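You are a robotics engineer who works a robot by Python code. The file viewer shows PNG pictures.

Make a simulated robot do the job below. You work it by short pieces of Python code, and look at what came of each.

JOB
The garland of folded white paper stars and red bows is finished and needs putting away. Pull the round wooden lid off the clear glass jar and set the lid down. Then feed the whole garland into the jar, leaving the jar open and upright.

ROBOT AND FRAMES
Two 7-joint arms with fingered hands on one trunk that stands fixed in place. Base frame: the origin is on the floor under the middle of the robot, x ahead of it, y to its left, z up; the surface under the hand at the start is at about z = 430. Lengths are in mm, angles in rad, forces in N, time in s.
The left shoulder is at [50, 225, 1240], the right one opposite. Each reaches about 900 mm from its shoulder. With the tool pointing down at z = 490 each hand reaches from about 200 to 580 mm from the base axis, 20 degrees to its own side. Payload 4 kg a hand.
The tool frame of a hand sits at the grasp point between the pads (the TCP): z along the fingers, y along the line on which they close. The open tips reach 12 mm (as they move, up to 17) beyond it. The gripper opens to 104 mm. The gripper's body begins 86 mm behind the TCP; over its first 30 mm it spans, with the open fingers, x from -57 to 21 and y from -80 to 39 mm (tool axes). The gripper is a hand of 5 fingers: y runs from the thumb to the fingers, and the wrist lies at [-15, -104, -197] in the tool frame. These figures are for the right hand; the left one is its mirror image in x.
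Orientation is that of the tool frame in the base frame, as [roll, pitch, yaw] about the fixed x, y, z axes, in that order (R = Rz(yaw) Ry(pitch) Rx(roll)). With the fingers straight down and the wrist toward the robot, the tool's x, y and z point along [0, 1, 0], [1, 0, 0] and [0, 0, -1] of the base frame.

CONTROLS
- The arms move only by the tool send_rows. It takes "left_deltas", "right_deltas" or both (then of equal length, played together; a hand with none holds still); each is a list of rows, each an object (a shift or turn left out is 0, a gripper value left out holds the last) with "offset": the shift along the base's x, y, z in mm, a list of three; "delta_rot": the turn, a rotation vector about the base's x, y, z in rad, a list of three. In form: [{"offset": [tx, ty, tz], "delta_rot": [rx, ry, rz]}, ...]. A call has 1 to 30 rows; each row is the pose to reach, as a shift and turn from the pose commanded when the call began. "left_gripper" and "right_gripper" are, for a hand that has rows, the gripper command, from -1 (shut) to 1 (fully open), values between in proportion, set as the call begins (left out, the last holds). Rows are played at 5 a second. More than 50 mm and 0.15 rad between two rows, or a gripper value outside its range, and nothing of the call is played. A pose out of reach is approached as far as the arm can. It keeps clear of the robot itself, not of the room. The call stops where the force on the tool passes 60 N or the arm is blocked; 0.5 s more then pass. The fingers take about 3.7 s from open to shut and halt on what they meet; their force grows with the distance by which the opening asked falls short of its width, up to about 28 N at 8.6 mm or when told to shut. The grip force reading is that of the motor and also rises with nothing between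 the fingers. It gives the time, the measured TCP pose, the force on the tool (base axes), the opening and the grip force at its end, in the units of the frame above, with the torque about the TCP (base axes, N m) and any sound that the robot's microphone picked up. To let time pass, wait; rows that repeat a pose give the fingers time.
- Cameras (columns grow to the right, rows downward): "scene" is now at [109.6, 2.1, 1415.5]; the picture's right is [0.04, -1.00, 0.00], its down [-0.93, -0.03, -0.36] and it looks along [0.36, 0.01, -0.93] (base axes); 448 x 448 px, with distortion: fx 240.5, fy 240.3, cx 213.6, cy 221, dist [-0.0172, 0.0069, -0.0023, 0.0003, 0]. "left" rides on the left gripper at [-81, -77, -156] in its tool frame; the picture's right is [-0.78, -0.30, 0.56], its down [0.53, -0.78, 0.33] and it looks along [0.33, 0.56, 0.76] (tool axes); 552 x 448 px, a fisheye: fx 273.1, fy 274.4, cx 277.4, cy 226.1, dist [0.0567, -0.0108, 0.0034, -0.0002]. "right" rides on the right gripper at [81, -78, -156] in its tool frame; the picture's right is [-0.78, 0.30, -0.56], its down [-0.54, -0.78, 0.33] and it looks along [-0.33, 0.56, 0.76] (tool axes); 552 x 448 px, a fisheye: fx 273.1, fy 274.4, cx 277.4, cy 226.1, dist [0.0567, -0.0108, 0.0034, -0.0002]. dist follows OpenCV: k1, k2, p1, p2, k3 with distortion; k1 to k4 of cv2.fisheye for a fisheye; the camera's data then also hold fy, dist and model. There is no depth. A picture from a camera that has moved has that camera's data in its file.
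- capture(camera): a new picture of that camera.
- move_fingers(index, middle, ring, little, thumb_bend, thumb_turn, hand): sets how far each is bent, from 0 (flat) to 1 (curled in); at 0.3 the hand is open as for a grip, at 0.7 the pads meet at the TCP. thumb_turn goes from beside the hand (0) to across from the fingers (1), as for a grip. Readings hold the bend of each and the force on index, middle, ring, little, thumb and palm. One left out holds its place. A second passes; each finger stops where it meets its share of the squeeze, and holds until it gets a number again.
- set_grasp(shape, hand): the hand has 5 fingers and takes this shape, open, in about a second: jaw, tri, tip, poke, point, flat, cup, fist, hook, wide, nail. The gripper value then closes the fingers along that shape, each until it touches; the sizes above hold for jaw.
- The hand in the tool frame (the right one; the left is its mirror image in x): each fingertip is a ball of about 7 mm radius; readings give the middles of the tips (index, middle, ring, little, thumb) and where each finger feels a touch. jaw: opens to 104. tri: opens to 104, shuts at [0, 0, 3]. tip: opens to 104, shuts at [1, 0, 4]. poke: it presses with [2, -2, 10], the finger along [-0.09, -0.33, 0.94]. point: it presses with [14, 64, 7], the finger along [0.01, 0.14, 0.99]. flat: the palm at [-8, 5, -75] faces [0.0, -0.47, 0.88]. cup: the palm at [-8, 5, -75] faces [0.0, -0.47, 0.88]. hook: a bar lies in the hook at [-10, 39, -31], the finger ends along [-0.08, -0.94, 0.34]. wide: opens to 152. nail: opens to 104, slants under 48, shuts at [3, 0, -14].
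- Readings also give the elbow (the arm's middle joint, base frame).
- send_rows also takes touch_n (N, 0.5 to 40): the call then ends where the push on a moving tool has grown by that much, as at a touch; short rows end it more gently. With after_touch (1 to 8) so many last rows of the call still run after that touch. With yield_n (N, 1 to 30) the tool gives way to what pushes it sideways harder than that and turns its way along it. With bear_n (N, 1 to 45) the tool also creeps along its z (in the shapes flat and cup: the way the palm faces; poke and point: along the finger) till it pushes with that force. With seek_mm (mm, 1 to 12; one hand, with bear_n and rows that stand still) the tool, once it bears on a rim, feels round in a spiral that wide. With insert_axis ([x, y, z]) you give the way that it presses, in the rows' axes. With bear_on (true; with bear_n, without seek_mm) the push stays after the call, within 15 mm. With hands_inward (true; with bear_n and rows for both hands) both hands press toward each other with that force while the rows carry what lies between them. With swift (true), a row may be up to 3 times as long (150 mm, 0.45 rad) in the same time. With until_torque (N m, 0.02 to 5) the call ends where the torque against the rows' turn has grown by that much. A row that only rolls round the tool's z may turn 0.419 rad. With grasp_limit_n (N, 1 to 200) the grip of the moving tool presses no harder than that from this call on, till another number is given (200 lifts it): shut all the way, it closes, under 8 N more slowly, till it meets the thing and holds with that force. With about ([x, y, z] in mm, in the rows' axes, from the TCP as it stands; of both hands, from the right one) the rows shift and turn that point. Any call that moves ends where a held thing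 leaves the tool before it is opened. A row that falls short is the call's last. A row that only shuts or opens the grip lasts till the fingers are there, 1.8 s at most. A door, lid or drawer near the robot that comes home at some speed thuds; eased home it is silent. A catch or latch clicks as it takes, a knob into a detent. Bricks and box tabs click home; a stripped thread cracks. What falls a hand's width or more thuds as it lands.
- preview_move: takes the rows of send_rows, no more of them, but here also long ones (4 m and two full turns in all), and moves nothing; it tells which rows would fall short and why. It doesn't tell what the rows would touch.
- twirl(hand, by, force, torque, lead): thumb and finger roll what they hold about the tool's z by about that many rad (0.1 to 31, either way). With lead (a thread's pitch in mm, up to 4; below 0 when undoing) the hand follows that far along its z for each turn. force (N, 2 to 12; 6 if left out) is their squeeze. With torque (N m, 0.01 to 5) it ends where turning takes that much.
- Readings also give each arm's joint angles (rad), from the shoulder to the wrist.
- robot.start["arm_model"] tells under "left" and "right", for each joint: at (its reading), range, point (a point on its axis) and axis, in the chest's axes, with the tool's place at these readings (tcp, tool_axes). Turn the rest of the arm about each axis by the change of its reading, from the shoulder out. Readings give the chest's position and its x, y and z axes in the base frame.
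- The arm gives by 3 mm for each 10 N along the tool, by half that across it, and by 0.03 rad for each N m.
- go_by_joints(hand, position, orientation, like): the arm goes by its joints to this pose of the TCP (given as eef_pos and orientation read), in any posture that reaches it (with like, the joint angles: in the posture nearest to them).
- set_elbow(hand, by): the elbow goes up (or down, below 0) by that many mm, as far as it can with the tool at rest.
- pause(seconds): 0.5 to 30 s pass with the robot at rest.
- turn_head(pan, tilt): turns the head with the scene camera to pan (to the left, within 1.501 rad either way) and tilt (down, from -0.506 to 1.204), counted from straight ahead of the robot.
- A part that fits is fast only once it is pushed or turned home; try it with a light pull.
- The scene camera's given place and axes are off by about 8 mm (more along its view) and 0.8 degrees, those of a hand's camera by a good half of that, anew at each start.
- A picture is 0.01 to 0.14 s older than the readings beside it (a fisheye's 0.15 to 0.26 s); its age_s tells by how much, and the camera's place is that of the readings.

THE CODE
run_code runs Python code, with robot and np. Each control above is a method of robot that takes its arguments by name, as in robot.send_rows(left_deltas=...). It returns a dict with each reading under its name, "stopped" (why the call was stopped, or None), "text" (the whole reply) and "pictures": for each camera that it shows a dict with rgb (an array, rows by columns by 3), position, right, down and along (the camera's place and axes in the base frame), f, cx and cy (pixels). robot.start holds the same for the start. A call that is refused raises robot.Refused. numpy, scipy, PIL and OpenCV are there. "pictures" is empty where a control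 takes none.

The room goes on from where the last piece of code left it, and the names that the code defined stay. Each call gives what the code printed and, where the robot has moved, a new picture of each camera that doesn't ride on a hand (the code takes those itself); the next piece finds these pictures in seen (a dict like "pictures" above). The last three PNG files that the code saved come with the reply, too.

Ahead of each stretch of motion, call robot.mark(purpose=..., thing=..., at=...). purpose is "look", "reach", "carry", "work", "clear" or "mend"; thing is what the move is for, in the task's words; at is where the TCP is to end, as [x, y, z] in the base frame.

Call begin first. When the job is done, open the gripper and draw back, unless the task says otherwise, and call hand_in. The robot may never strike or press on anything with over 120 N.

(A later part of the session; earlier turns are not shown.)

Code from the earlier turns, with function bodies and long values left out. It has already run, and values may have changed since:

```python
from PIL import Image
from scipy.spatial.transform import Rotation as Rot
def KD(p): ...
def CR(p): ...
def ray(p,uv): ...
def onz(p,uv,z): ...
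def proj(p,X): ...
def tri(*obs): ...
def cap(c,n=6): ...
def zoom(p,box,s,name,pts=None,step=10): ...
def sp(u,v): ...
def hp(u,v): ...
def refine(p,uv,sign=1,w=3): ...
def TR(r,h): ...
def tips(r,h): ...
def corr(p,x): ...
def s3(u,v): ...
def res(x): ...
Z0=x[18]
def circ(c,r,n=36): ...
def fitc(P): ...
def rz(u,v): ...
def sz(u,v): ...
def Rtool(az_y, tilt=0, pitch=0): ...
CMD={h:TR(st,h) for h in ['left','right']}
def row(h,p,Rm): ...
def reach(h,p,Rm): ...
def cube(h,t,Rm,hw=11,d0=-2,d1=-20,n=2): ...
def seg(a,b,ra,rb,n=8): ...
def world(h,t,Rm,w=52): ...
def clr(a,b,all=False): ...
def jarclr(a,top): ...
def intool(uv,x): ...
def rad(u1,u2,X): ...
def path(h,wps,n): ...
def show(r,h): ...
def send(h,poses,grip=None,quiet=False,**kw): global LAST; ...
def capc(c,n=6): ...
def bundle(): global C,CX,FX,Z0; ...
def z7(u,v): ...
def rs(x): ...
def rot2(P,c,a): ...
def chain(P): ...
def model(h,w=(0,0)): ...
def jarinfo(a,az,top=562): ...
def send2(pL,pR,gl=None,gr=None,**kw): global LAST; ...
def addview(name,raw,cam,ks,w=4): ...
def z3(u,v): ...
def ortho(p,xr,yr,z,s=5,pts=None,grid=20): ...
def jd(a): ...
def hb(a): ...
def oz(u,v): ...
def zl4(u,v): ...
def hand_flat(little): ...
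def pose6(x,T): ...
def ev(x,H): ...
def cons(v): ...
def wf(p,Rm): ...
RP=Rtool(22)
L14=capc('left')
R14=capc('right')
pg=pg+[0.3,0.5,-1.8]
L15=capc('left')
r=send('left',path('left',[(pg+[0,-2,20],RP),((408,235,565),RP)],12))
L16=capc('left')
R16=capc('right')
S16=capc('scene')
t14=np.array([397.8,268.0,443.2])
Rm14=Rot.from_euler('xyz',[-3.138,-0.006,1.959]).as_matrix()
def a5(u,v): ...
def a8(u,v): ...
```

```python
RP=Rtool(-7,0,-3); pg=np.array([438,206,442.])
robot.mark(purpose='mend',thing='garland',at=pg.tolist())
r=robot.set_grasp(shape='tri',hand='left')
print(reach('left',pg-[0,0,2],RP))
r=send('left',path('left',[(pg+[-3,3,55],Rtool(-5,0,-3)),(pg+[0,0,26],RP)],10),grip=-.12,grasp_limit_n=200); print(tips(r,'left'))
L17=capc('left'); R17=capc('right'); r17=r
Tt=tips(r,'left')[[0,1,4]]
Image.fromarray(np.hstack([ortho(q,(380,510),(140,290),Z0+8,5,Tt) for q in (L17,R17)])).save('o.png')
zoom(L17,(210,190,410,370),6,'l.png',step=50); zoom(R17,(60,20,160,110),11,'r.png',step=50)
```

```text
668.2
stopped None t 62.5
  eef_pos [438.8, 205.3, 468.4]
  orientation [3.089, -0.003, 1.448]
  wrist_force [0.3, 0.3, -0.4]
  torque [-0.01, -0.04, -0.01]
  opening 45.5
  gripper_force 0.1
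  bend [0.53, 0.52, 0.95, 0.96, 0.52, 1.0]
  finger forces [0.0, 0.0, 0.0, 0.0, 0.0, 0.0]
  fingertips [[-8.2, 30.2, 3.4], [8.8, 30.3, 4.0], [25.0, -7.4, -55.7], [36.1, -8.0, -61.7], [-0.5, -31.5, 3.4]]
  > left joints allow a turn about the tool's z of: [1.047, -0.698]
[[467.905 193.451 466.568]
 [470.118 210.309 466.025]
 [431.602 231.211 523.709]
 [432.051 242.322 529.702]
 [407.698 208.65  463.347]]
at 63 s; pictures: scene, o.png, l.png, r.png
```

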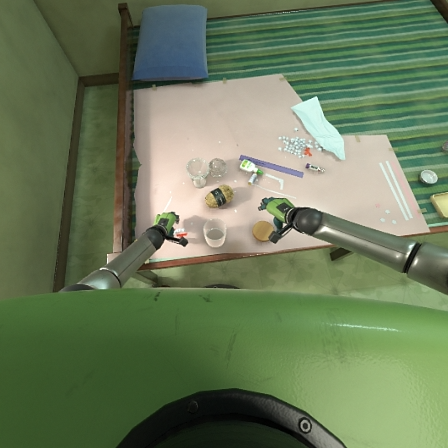

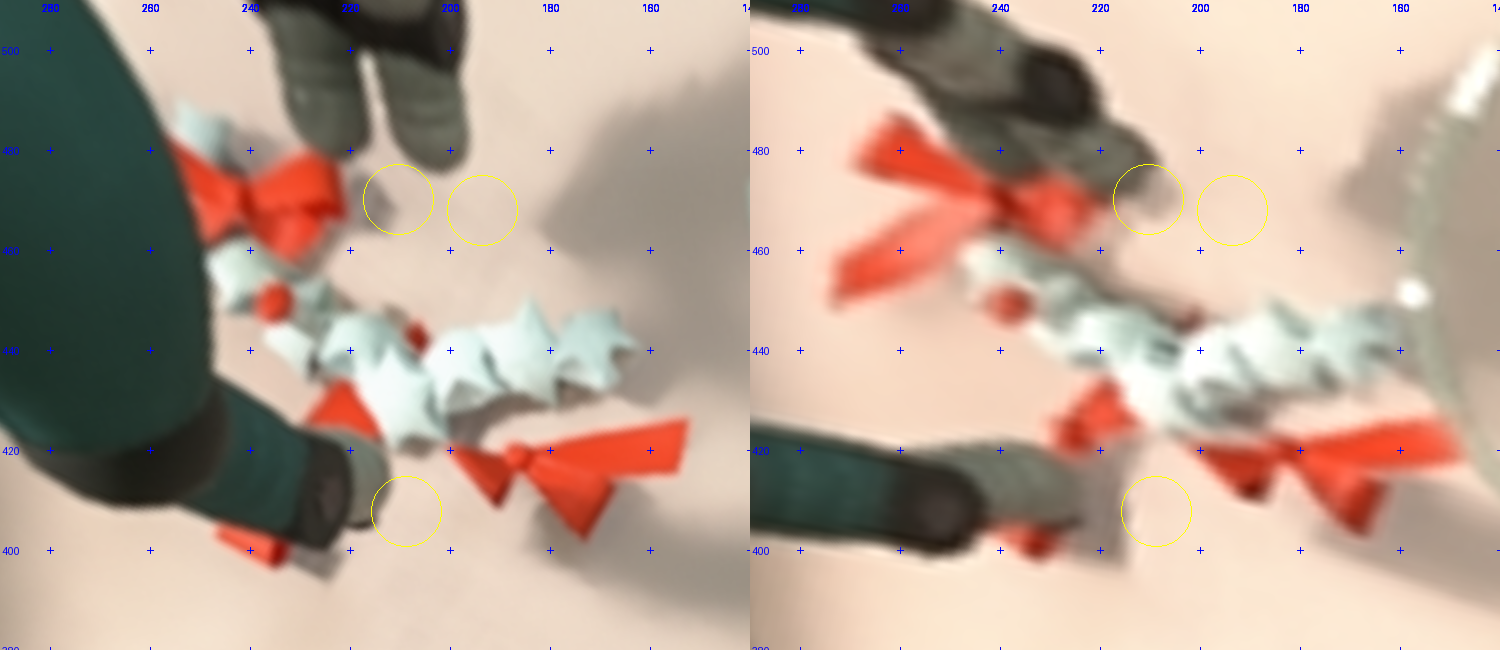

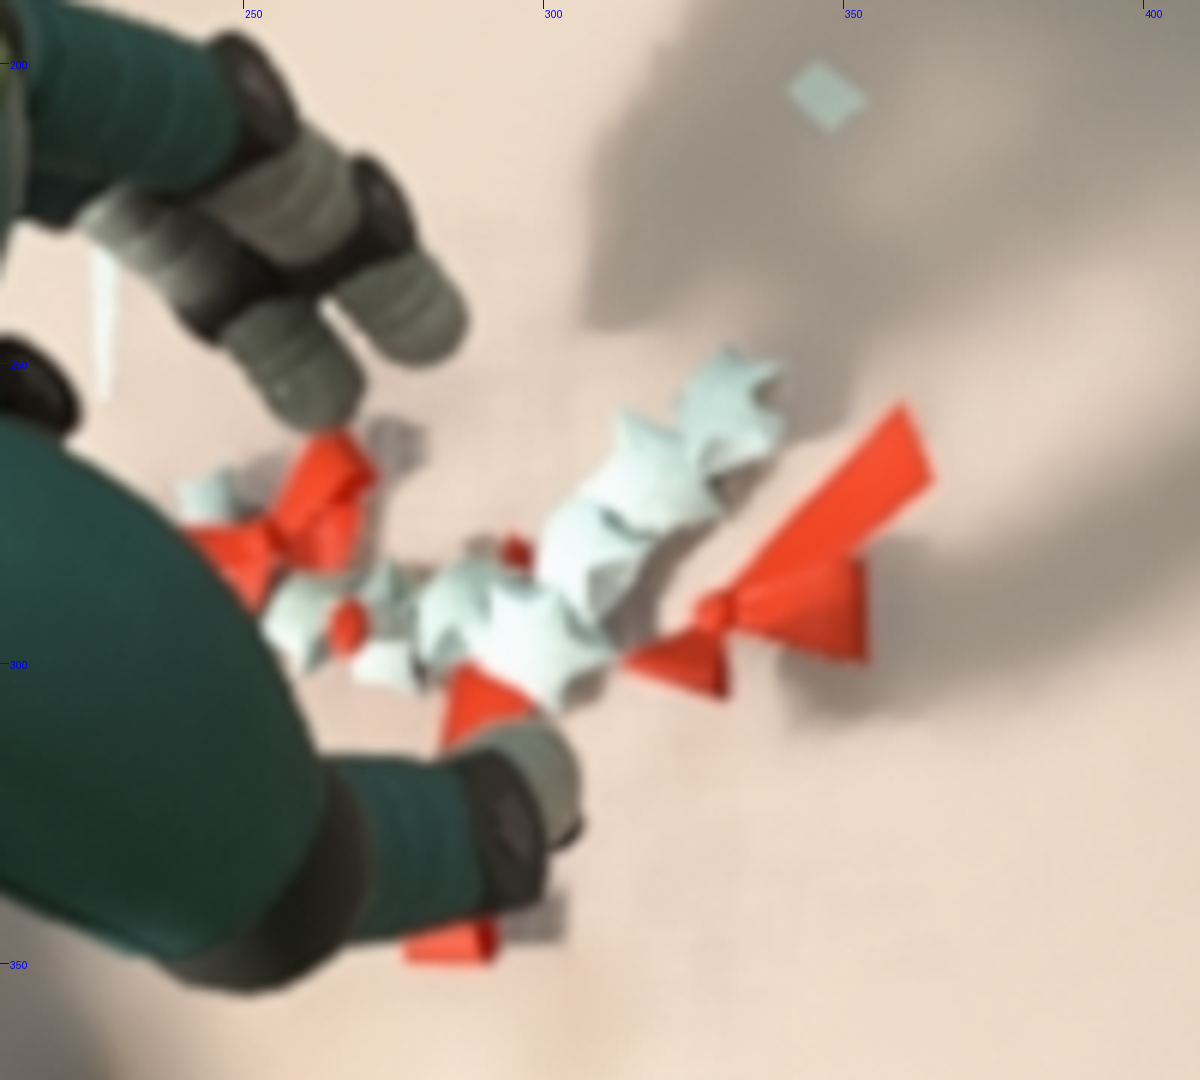

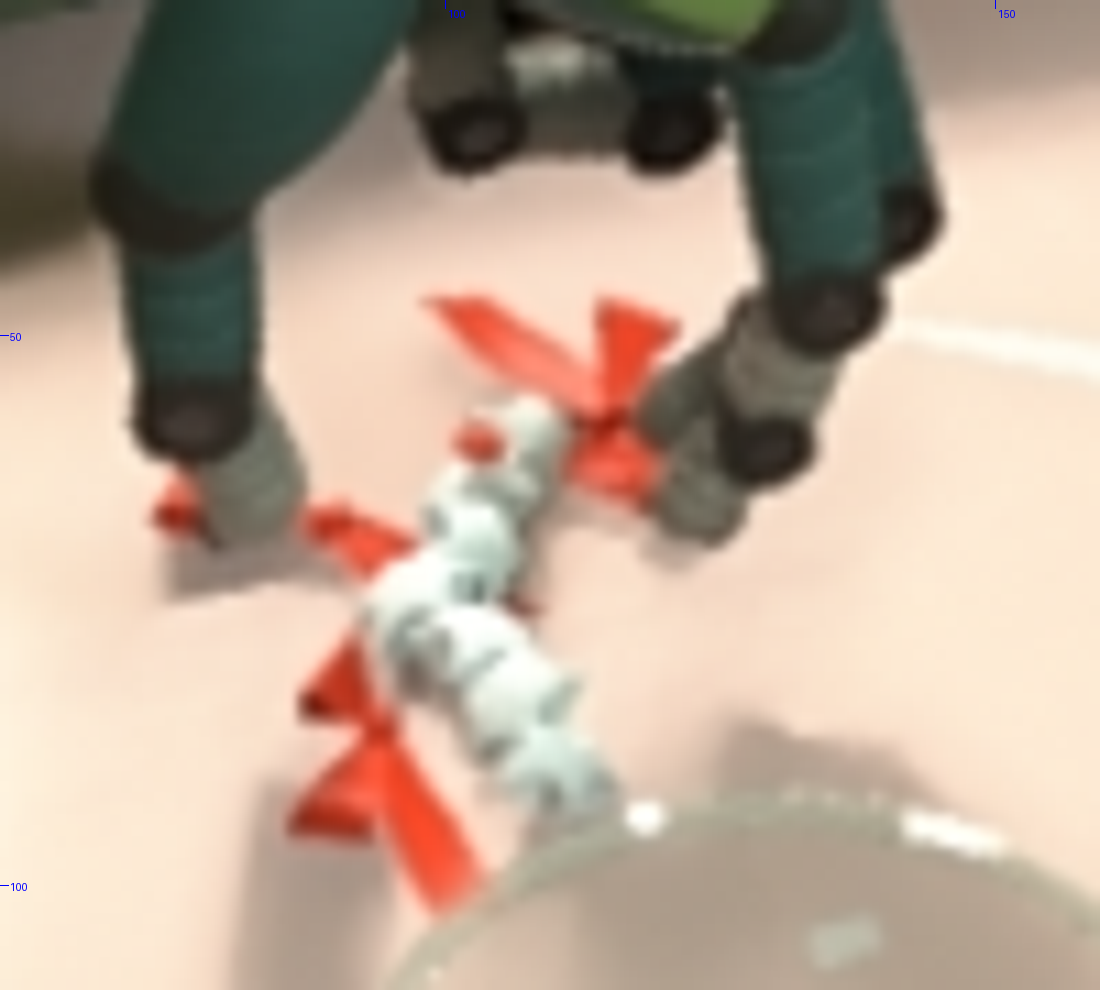

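```python
RP=Rtool(-7,0,-1.3); pg=np.array([434.5,207.3,441.])
r=send('left',path('left',[(pg+[0,0,7],RP)],4),quiet=True); print(r['stopped'],r['left_eef_pos'])
r=send('left',[(pg+[0,0,z],RP) for z in (4.5,2.5,1,0,-1,-2,-3,-4)],touch_n=2); print(tips(r,'left')[[0,1,4]])
L18=capc('left'); R18=capc('right')
Tt=tips(r,'left')[[0,1,4]]
Image.fromarray(np.hstack([ortho(q,(380,510),(140,290),Z0+8,5,Tt) for q in (L18,R18)])).save('o.png')
```

```text
None [434.3, 207.7, 447.0]
stopped stopped in row 5 (left hand): the force on the tool changed by as much as was asked; the commanded pose now lies on the row's line, as far along as the tool got t 65.2
  eef_pos [435.4, 206.8, 442.8]
  orientation [3.118, 0.004, 1.448]
  wrist_force [0.1, -0.7, 1.0]
  torque [-0.01, 0.01, 0.02]
  opening 45.2
  gripper_force 0.0
  bend [0.53, 0.52, 0.95, 0.96, 0.52, 1.0]
  finger forces [0.0, 0.1, 0.1, 0.0, 0.7, 0.0]
  fingertips [[-8.2, 30.2, 3.4], [8.8, 30.3, 4.0], [25.0, -7.4, -55.7], [36.1, -8.0, -61.7], [-0.5, -31.5, 3.4]]
  > left_touch: [-, -, -, -, [-4.1, -35.3, 11.6]]
  > left joints allow a turn about the tool's z of: [0.524, -0.175]
  > stopped in row 5 (left hand): the force on the tool changed by as much as was asked; the commanded pose now lies on the row's line, as far along as the tool got
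[[464.438 194.943 440.146]
 [466.633 211.799 439.481]
 [404.162 210.135 438.66 ]]
at 65 s; pictures: scene, o.png
```

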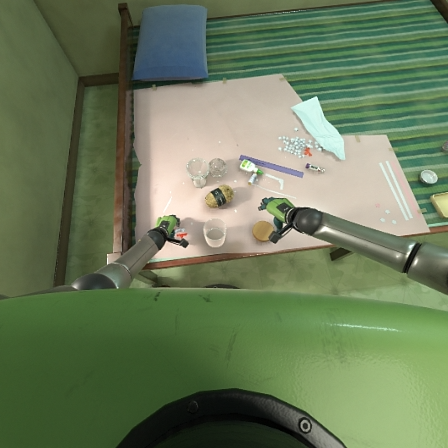

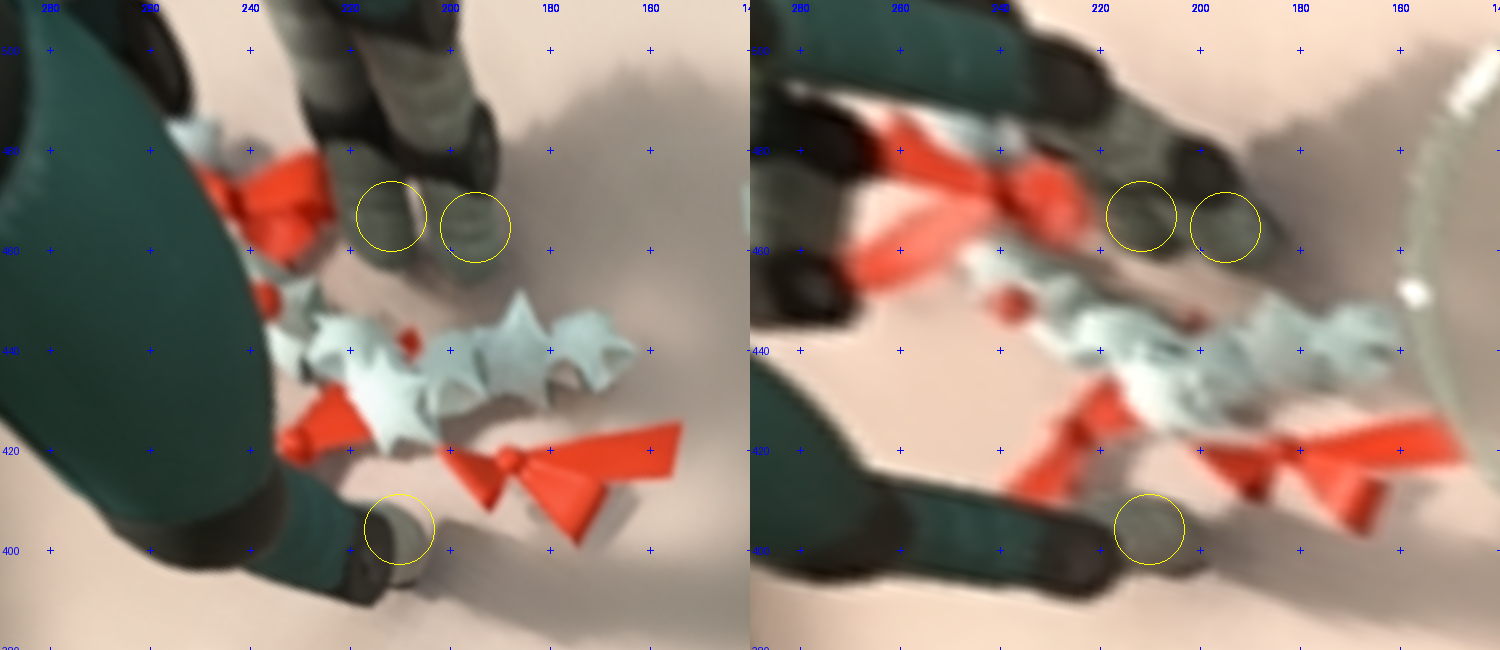

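```python
RP=Rtool(-7,0,.5); pg=np.array([434.5,207,442.])
r=send('left',[(pg,RP)]*10,grip=-1,grasp_limit_n=4,bear_n=3); print(tips(r,'left')[[0,1,4]])
CMD['left']=(np.array([pg[0],pg[1],r['left_eef_pos'][2]-.5]),RP)
L19=capc('left'); R19=capc('right')
zoom(L19,(200,190,380,350),6,'l.png',step=50); zoom(R19,(60,20,160,110),11,'r.png',step=50)
```

```text
stopped None t 67.4
  eef_pos [433.3, 207.9, 441.5]
  orientation [-3.135, -0.002, 1.446]
  wrist_force [-0.3, -0.8, 0.3]
  torque [-0.01, 0.01, 0.01]
  opening 16.7
  gripper_force 4.1
  bend [0.64, 0.66, 0.99, 1.0, 0.62, 1.0]
  finger forces [1.8, 1.6, 0.0, 0.0, 3.9, 0.0]
  fingertips [[-10.0, 13.8, 3.5], [8.6, 12.8, 4.5], [24.9, -5.7, -61.2], [35.7, -6.7, -67.7], [0.2, -18.7, 3.1]]
  > left_mean force: [0.29, 0.11, 2.72]
  > left_touch: [[-8.5, 9.6, 5.5], [9.7, 9.0, 7.9], -, -, [0.2, -14.5, 2.9]]
  > right_mean force: [-0.22, 0.08, 0.02]
  > left joints allow a turn about the tool's z of: [0.524, -0.873]
[[445.726 196.27  437.889]
 [447.042 214.853 436.933]
 [414.751 210.434 438.524]]
at 68 s; pictures: scene, l.png, r.png
```

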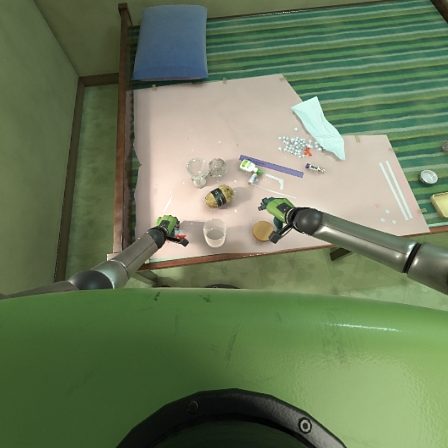

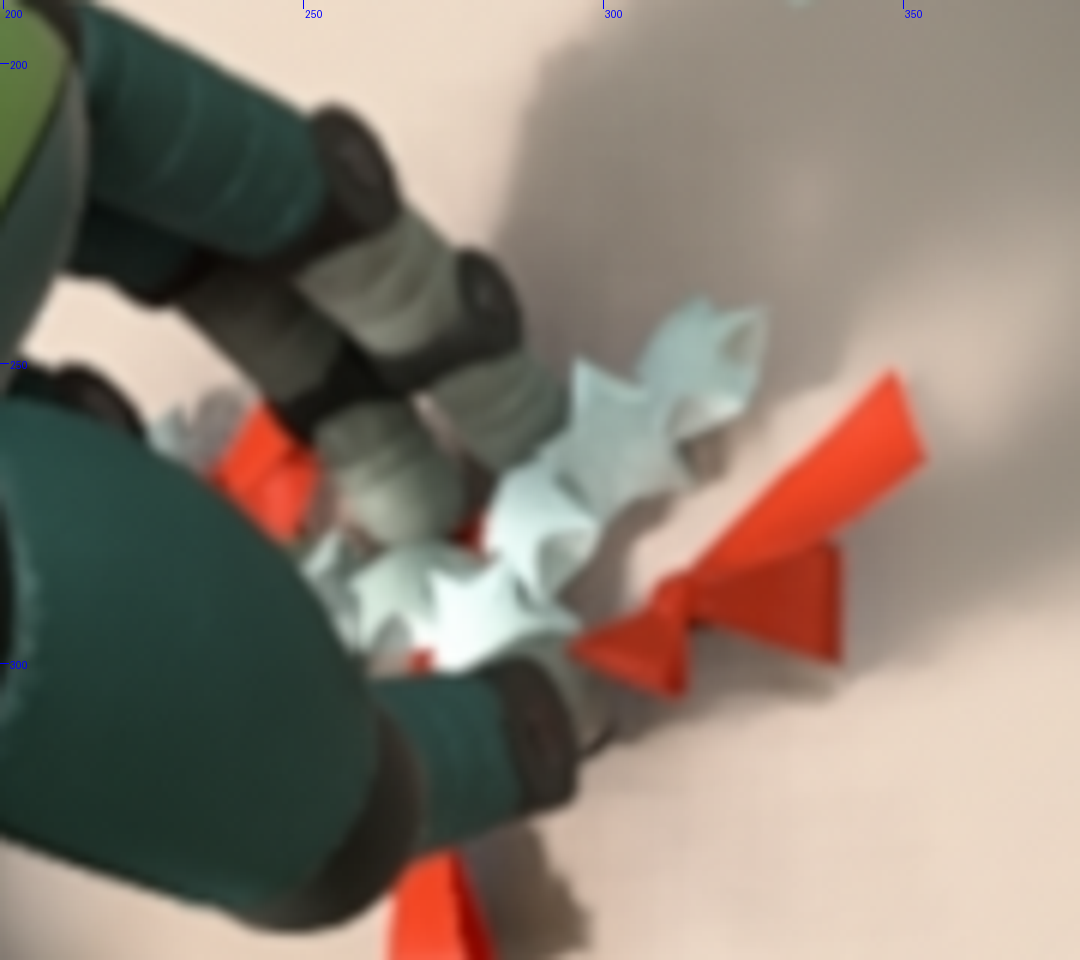

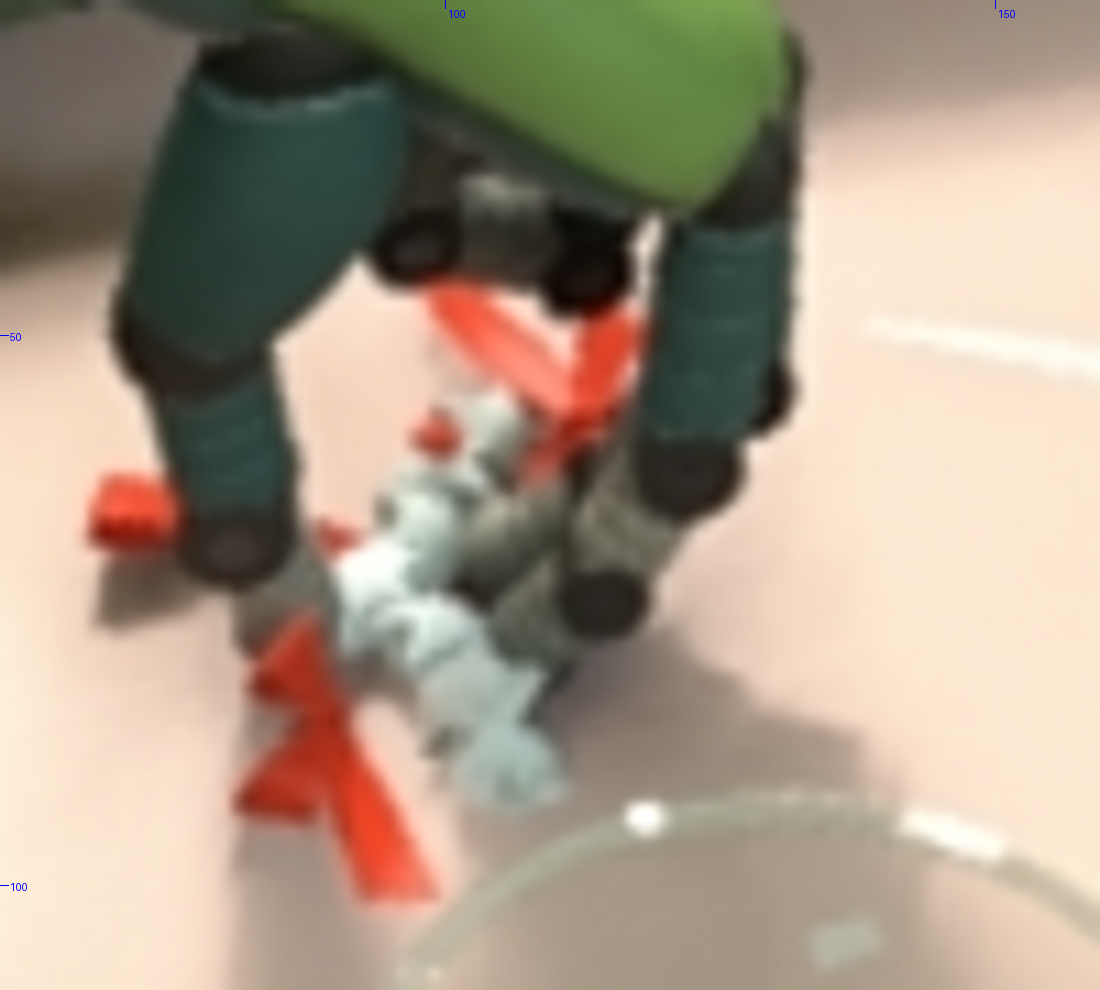

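```python
robot.mark(purpose='carry',thing='garland',at=[416,32,540])
r=send('left',[(pg+np.array([-z*.1,-z*.15,z]),RP) for z in (2,6,12,19,26,32,36)])
L20=capc('left',3); R20=capc('right',3)
zoom(L20,(200,190,380,350),6,'l.png',step=50); zoom(R20,(60,10,160,100),11,'r.png',step=50)
```

```text
stopped stopped in row 5 (left hand): the held thing left the tool; the commanded pose is now the measured one t 68.7
  eef_pos [433.0, 204.6, 466.2]
  orientation [-3.135, -0.002, 1.446]
  wrist_force [-0.2, 0.2, -0.2]
  torque [0.01, -0.04, 0.01]
  opening 7.2
  gripper_force 0.0
  bend [0.69, 0.7, 0.96, 0.97, 0.66, 1.0]
  finger forces [0.0, 0.0, 0.1, 0.0, 0.1, 0.0]
  fingertips [[-9.6, 6.6, 4.0], [8.6, 8.1, 4.0], [25.0, -6.6, -56.7], [35.8, -7.3, -63.3], [1.1, -11.7, 1.7]]
  > left joints allow a turn about the tool's z of: [0.873, -1.047]
  > stopped in row 5 (left hand): the held thing left the tool; the commanded pose is now the measured one
at 69 s; pictures: scene, l.png, r.png
```

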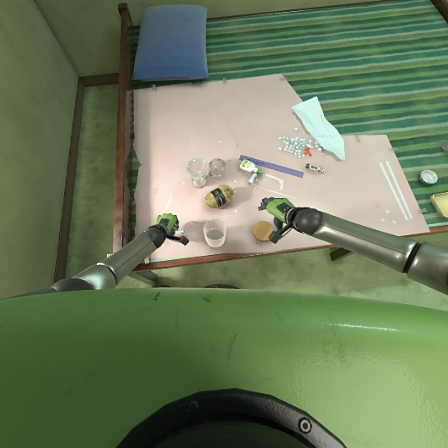

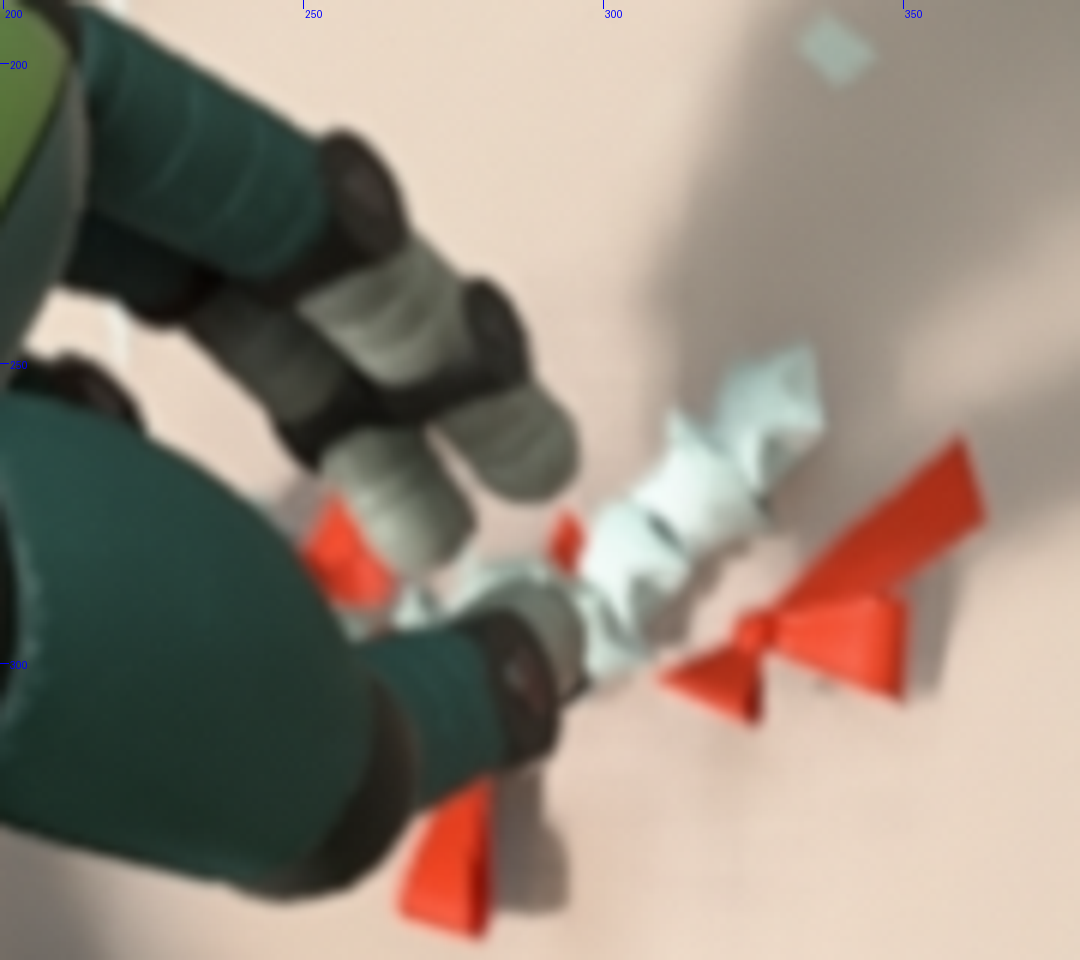

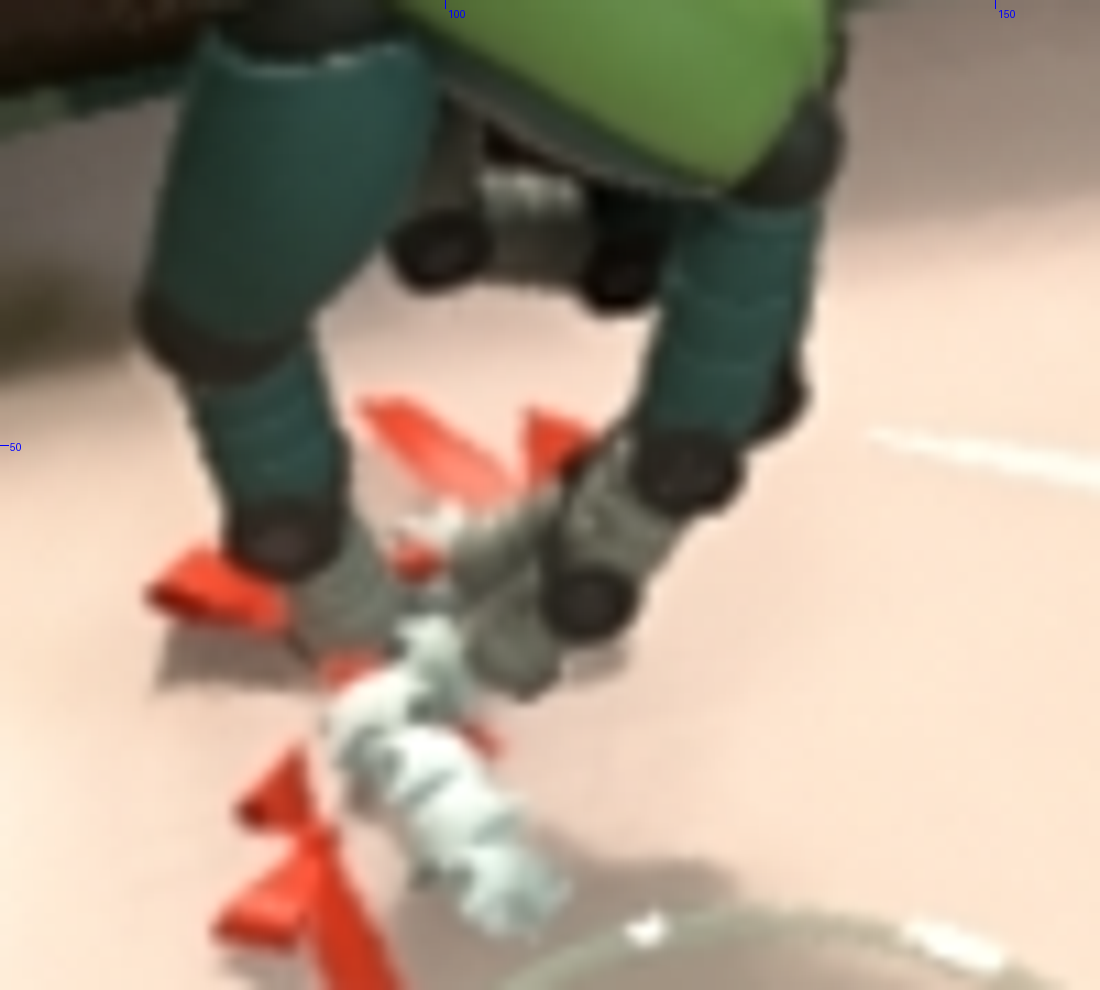

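```python
robot.mark(purpose='mend',thing='garland',at=[425,215,425])
r=robot.set_grasp(shape='nail',hand='left'); show(r,'left')
L21=capc('left'); R21=capc('right')
Image.fromarray(np.hstack([ortho(q,(380,510),(140,290),436.5,5) for q in (L21,R21)])).save('o.png')
zoom(L21,(220,220,380,360),7,'l.png',step=50); zoom(R21,(60,20,160,110),11,'r.png',step=50)
```

```text
stopped None t 69.7
  eef_pos [433.0, 204.7, 465.8]
  orientation [-3.135, -0.002, 1.446]
  wrist_force [1.3, 0.0, 0.0]
  torque [0.02, -0.03, -0.03]
  opening 95.0
  gripper_force 0.0
  bend [0.33, 0.92, 0.95, 0.96, 0.34, 0.98]
  finger forces [0.0, 0.0, 0.1, 0.0, 0.0, 0.0]
  fingertips [[-0.8, 53.8, 3.8], [8.6, -4.2, -46.4], [24.5, -7.2, -54.8], [35.8, -8.3, -61.4], [-0.1, -56.9, 2.4]]
at 70 s; pictures: scene, o.png, l.png, r.png
```

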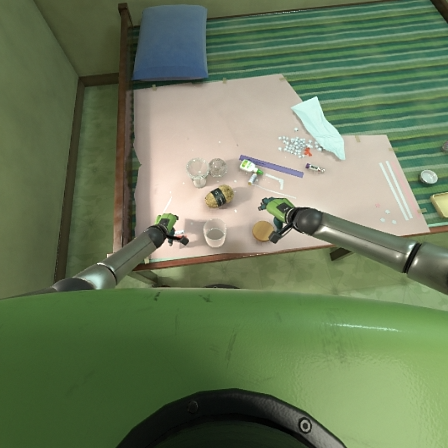

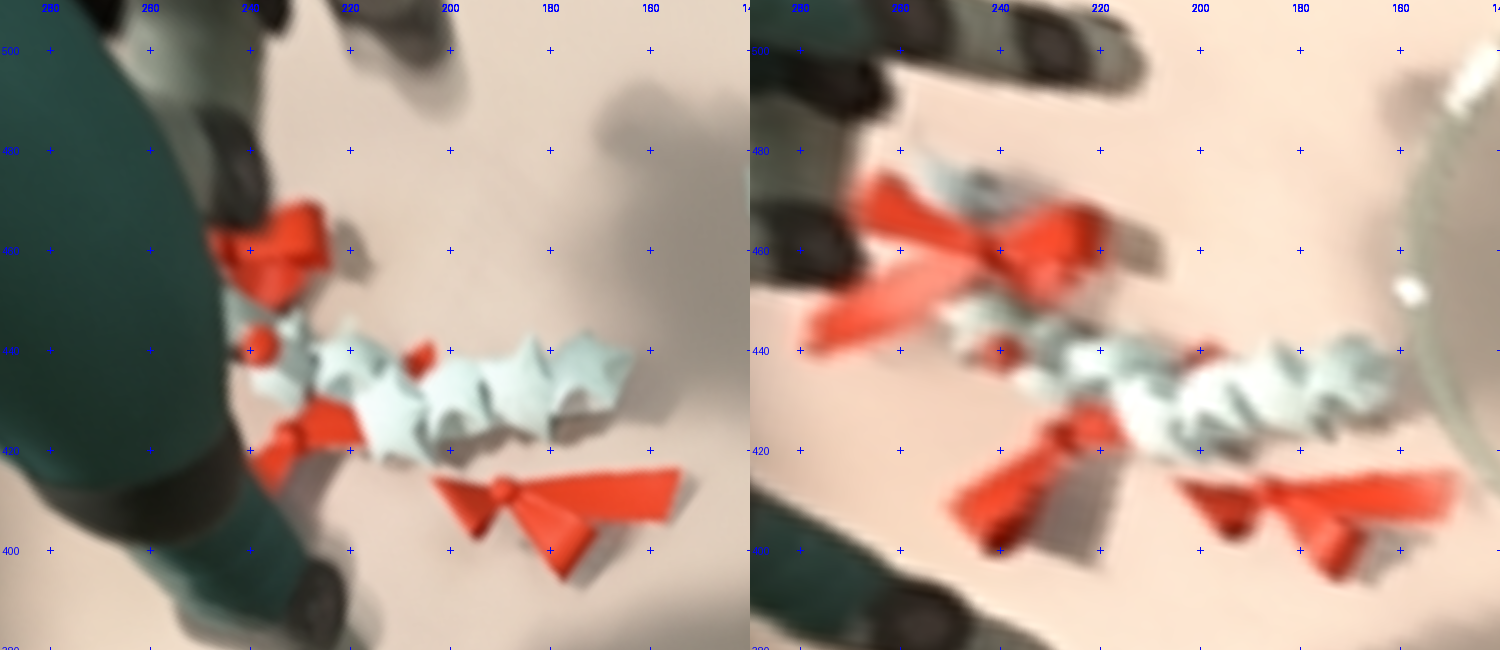

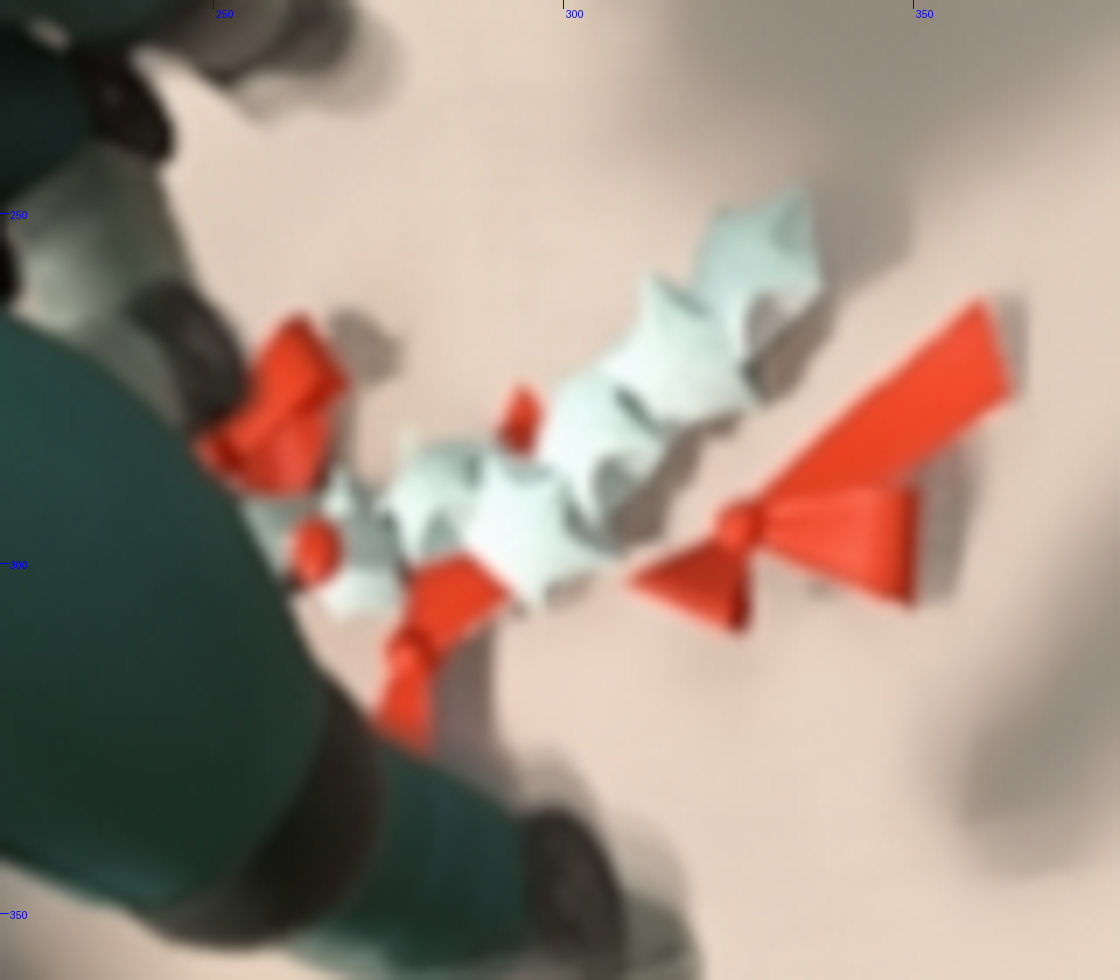

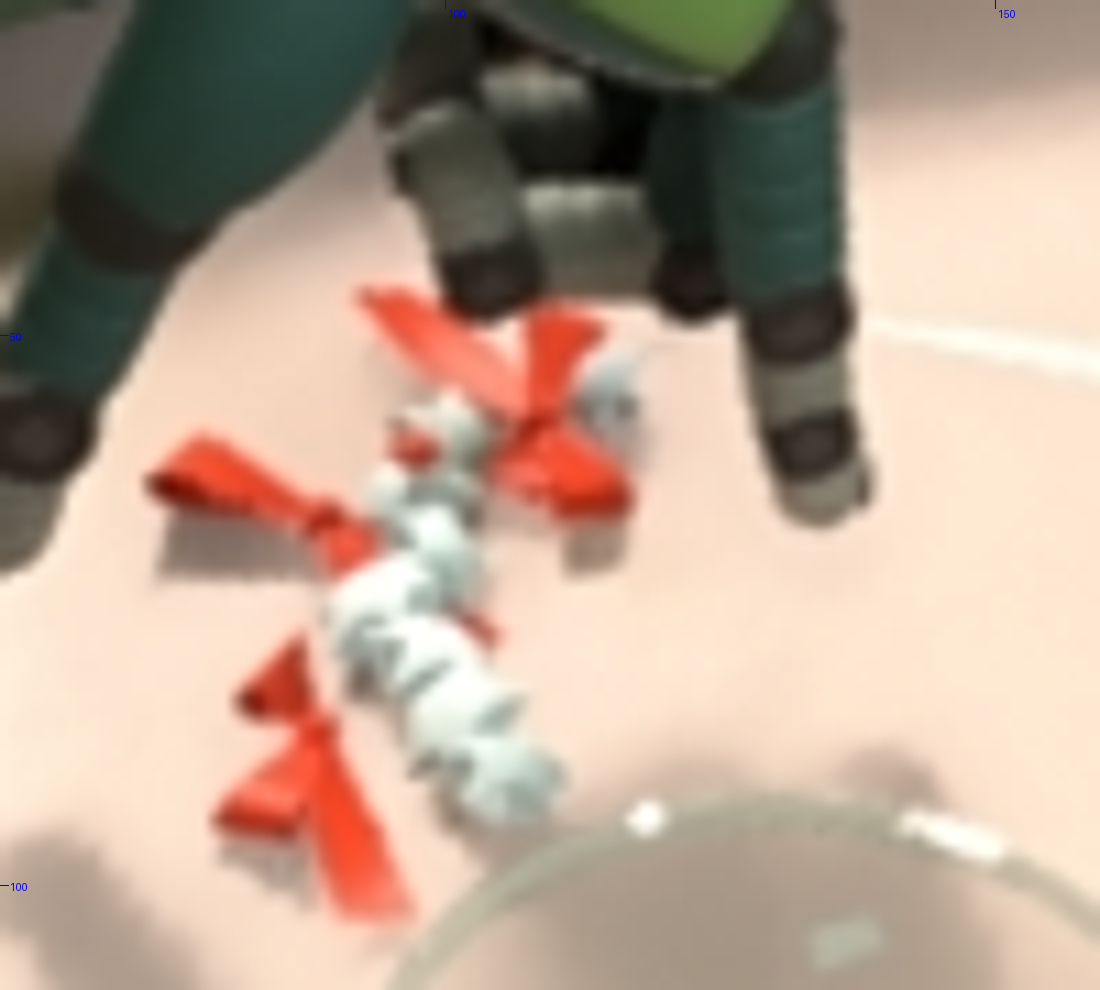

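```python
RP=Rtool(0,0,0); pg=np.array([427,207,423.])
print(reach('left',pg,RP))
r=send('left',path('left',[(pg+[0,0,33],RP)],13),grip=-.48,grasp_limit_n=200); print(tips(r,'left')[[0,4]])
L22=capc('left'); R22=capc('right'); Tt=tips(r,'left')[[0,4]]
Image.fromarray(np.hstack([ortho(q,(380,510),(140,290),436.5,5,Tt) for q in (L22,R22)])).save('o.png')
zoom(L22,(200,200,380,360),6,'l.png',step=50); zoom(R22,(60,20,160,110),11,'r.png',step=50)
```

```text
677.0
stopped None t 75.2
  eef_pos [426.9, 205.7, 454.4]
  orientation [-3.14, 0.004, 1.572]
  wrist_force [-0.5, -0.1, 0.7]
  torque [0.04, -0.01, 0.05]
  opening 28.0
  gripper_force 0.1
  bend [0.71, 0.93, 0.95, 0.96, 0.5, 1.0]
  finger forces [0.1, 0.0, 0.0, 0.1, 0.0, 0.1]
  fingertips [[-2.6, 21.2, -13.9], [8.5, -4.4, -47.8], [24.5, -7.2, -54.8], [35.8, -8.3, -61.4], [-2.4, -21.3, -14.7]]
  > left joints allow a turn about the tool's z of: [1.047, -0.873]
[[448.125 203.181 468.277]
 [405.626 203.333 469.143]]
at 75 s; pictures: scene, o.png, l.png, r.png
```

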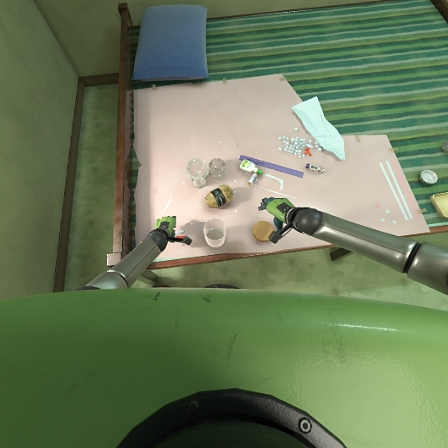

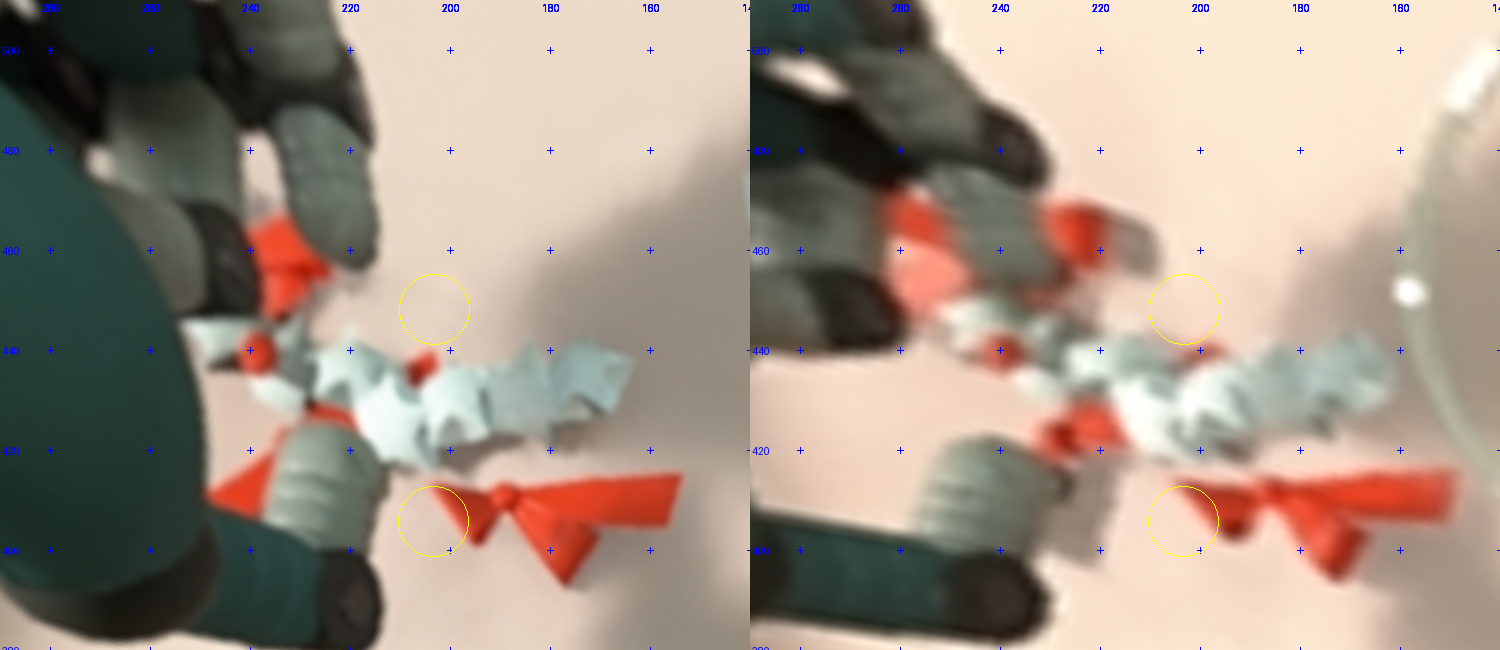

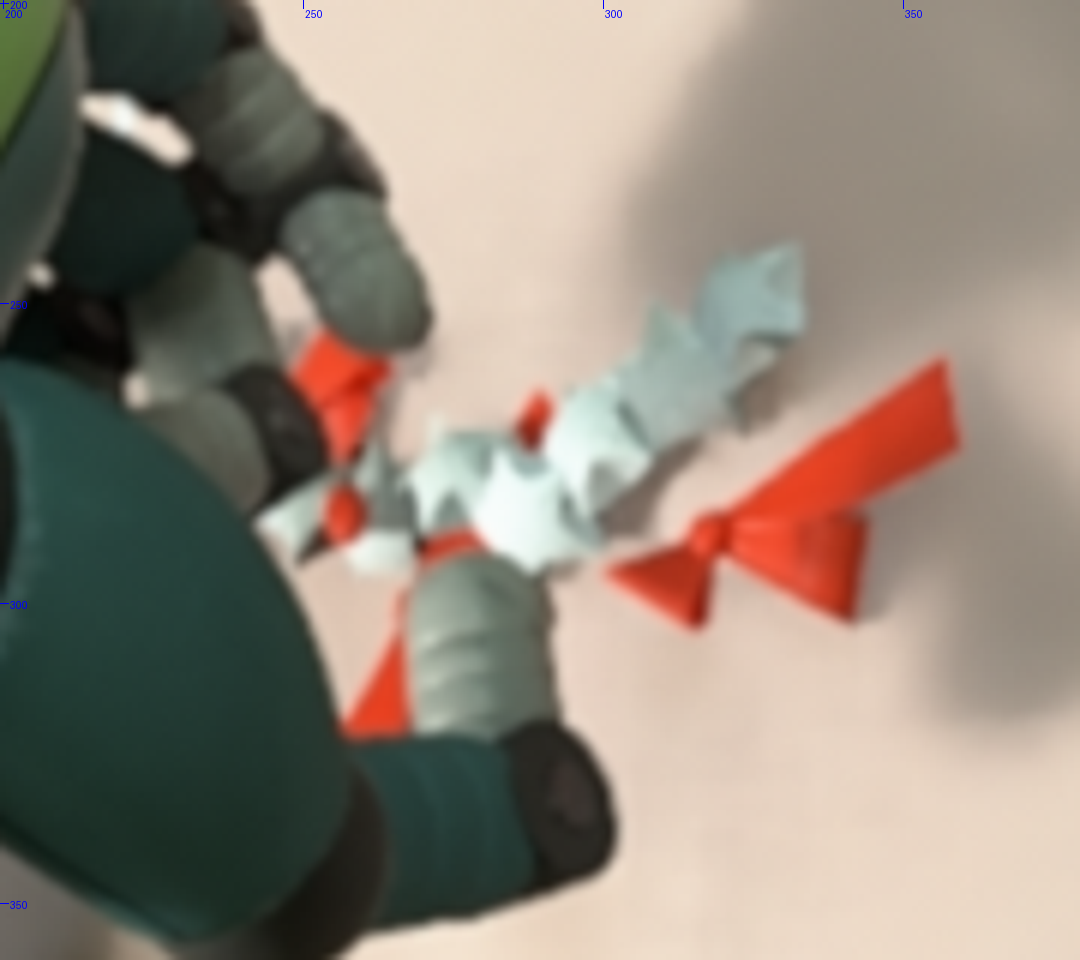

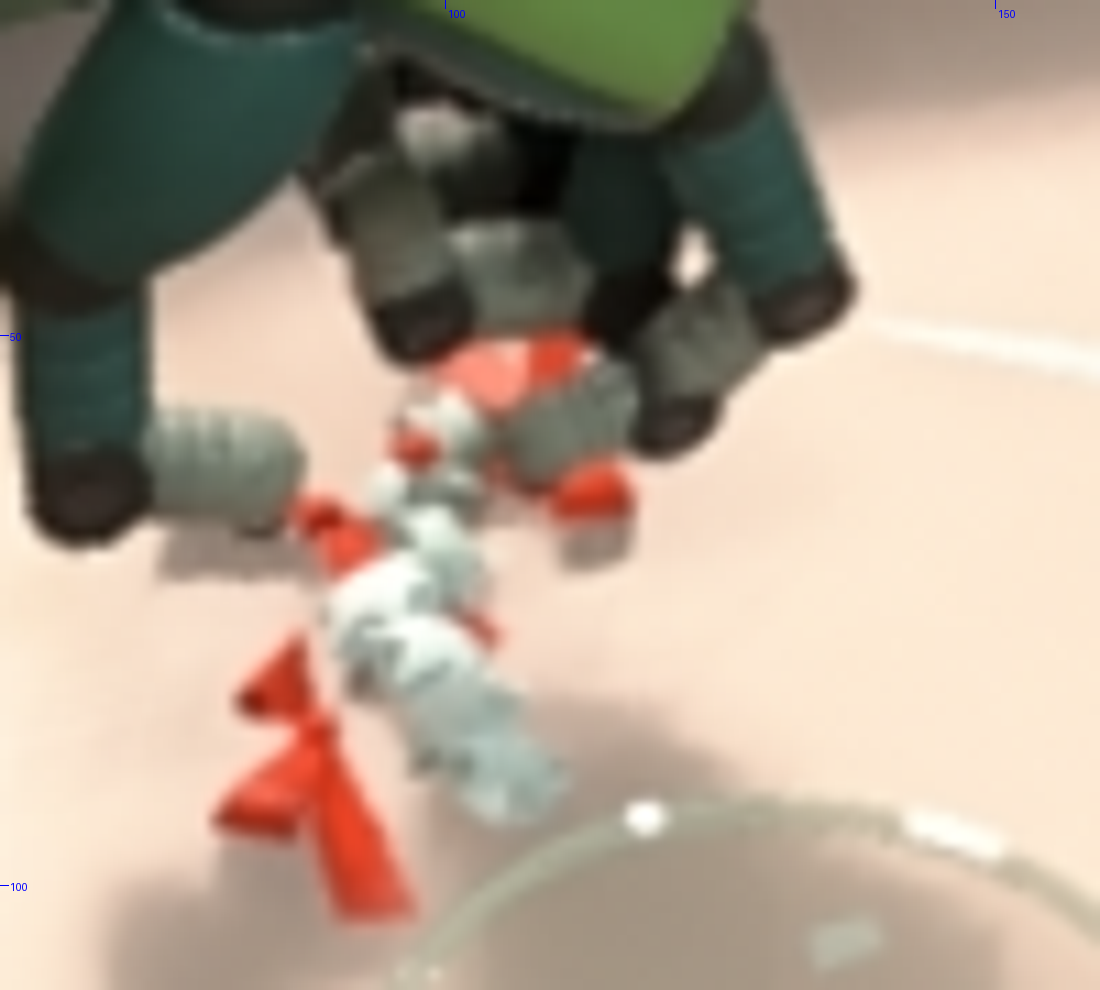

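```python
pg=np.array([427,208.8,424.])
r=send('left',path('left',[(pg+[0,0,14],RP)],3),quiet=True)
r=send('left',[(pg+[0,0,z],RP) for z in (10,7,5,3.5)],touch_n=2.5,quiet=True); print(r['stopped'],r['left_eef_pos'])
if not r['stopped']:
    r=send('left',[CMD['left']]*4,bear_n=3); CMD['left']=TR(r,'left')
    L23=capc('left',2); R23=capc('right',2)
    r=send('left',[CMD['left']]*11,grip=-1,grasp_limit_n=5,bear_n=3); CMD['left']=TR(r,'left'); print(tips(r,'left')[[0,4]])
L24=capc('left',3); R24=capc('right',3)
zoom(L23,(180,170,360,330),4,'l0.png',step=50)
zoom(L24,(180,170,360,330),6,'l.png',step=50); zoom(R24,(60,20,160,110),11,'r.png',step=50)
```

```text
None [426.9, 207.5, 426.9]
stopped None t 78.7
  eef_pos [427.6, 209.0, 424.1]
  orientation [3.139, 0.001, 1.57]
  wrist_force [-0.7, 0.7, 4.1]
  torque [-0.02, -0.06, -0.02]
  opening 27.0
  gripper_force 0.0
  bend [0.71, 0.93, 0.95, 0.96, 0.5, 1.0]
  finger forces [3.3, 0.1, 0.0, 0.1, 0.0, 0.0]
  fingertips [[-2.8, 20.0, -15.4], [8.5, -4.4, -47.8], [24.5, -7.2, -54.8], [35.8, -8.3, -61.4], [-2.4, -21.3, -14.7]]
  > left_mean force: [0.11, 0.14, 1.13]
  > left_touch: [[-1.9, 14.4, -9.0], -, -, -, -]
  > right_mean force: [-0.18, -0.37, 0.0]
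  > left joints allow a turn about the tool's z of: [0.175, 0.0]
stopped None t 82.1
  eef_pos [427.2, 208.3, 424.7]
  orientation [3.14, 0.001, 1.57]
  wrist_force [-0.9, 0.6, 6.6]
  torque [-0.04, -0.01, 0.0]
  opening 13.6
  gripper_force 5.2
  bend [0.74, 0.99, 1.0, 1.0, 0.5, 1.0]
  finger forces [10.1, 0.1, 0.1, 0.1, 8.7, 0.0]
  fingertips [[-4.5, 11.0, -13.8], [9.2, -3.3, -57.2], [25.3, -6.0, -63.4], [37.6, -7.7, -69.2], [-2.5, -17.5, -15.1]]
  > left_mean force: [-0.25, 0.06, 3.6]
  > left_touch: [[-3.9, 6.9, -8.3], -, -, -, [-2.1, -12.9, -12.0]]
  > right_mean force: [0.06, -0.01, 0.04]
  > left joints allow a turn about the tool's z of: [0.349, 0.0]
[[438.174 203.805 438.522]
 [409.674 205.829 439.775]]
at 82 s; pictures: scene, l0.png, l.png, r.png
```

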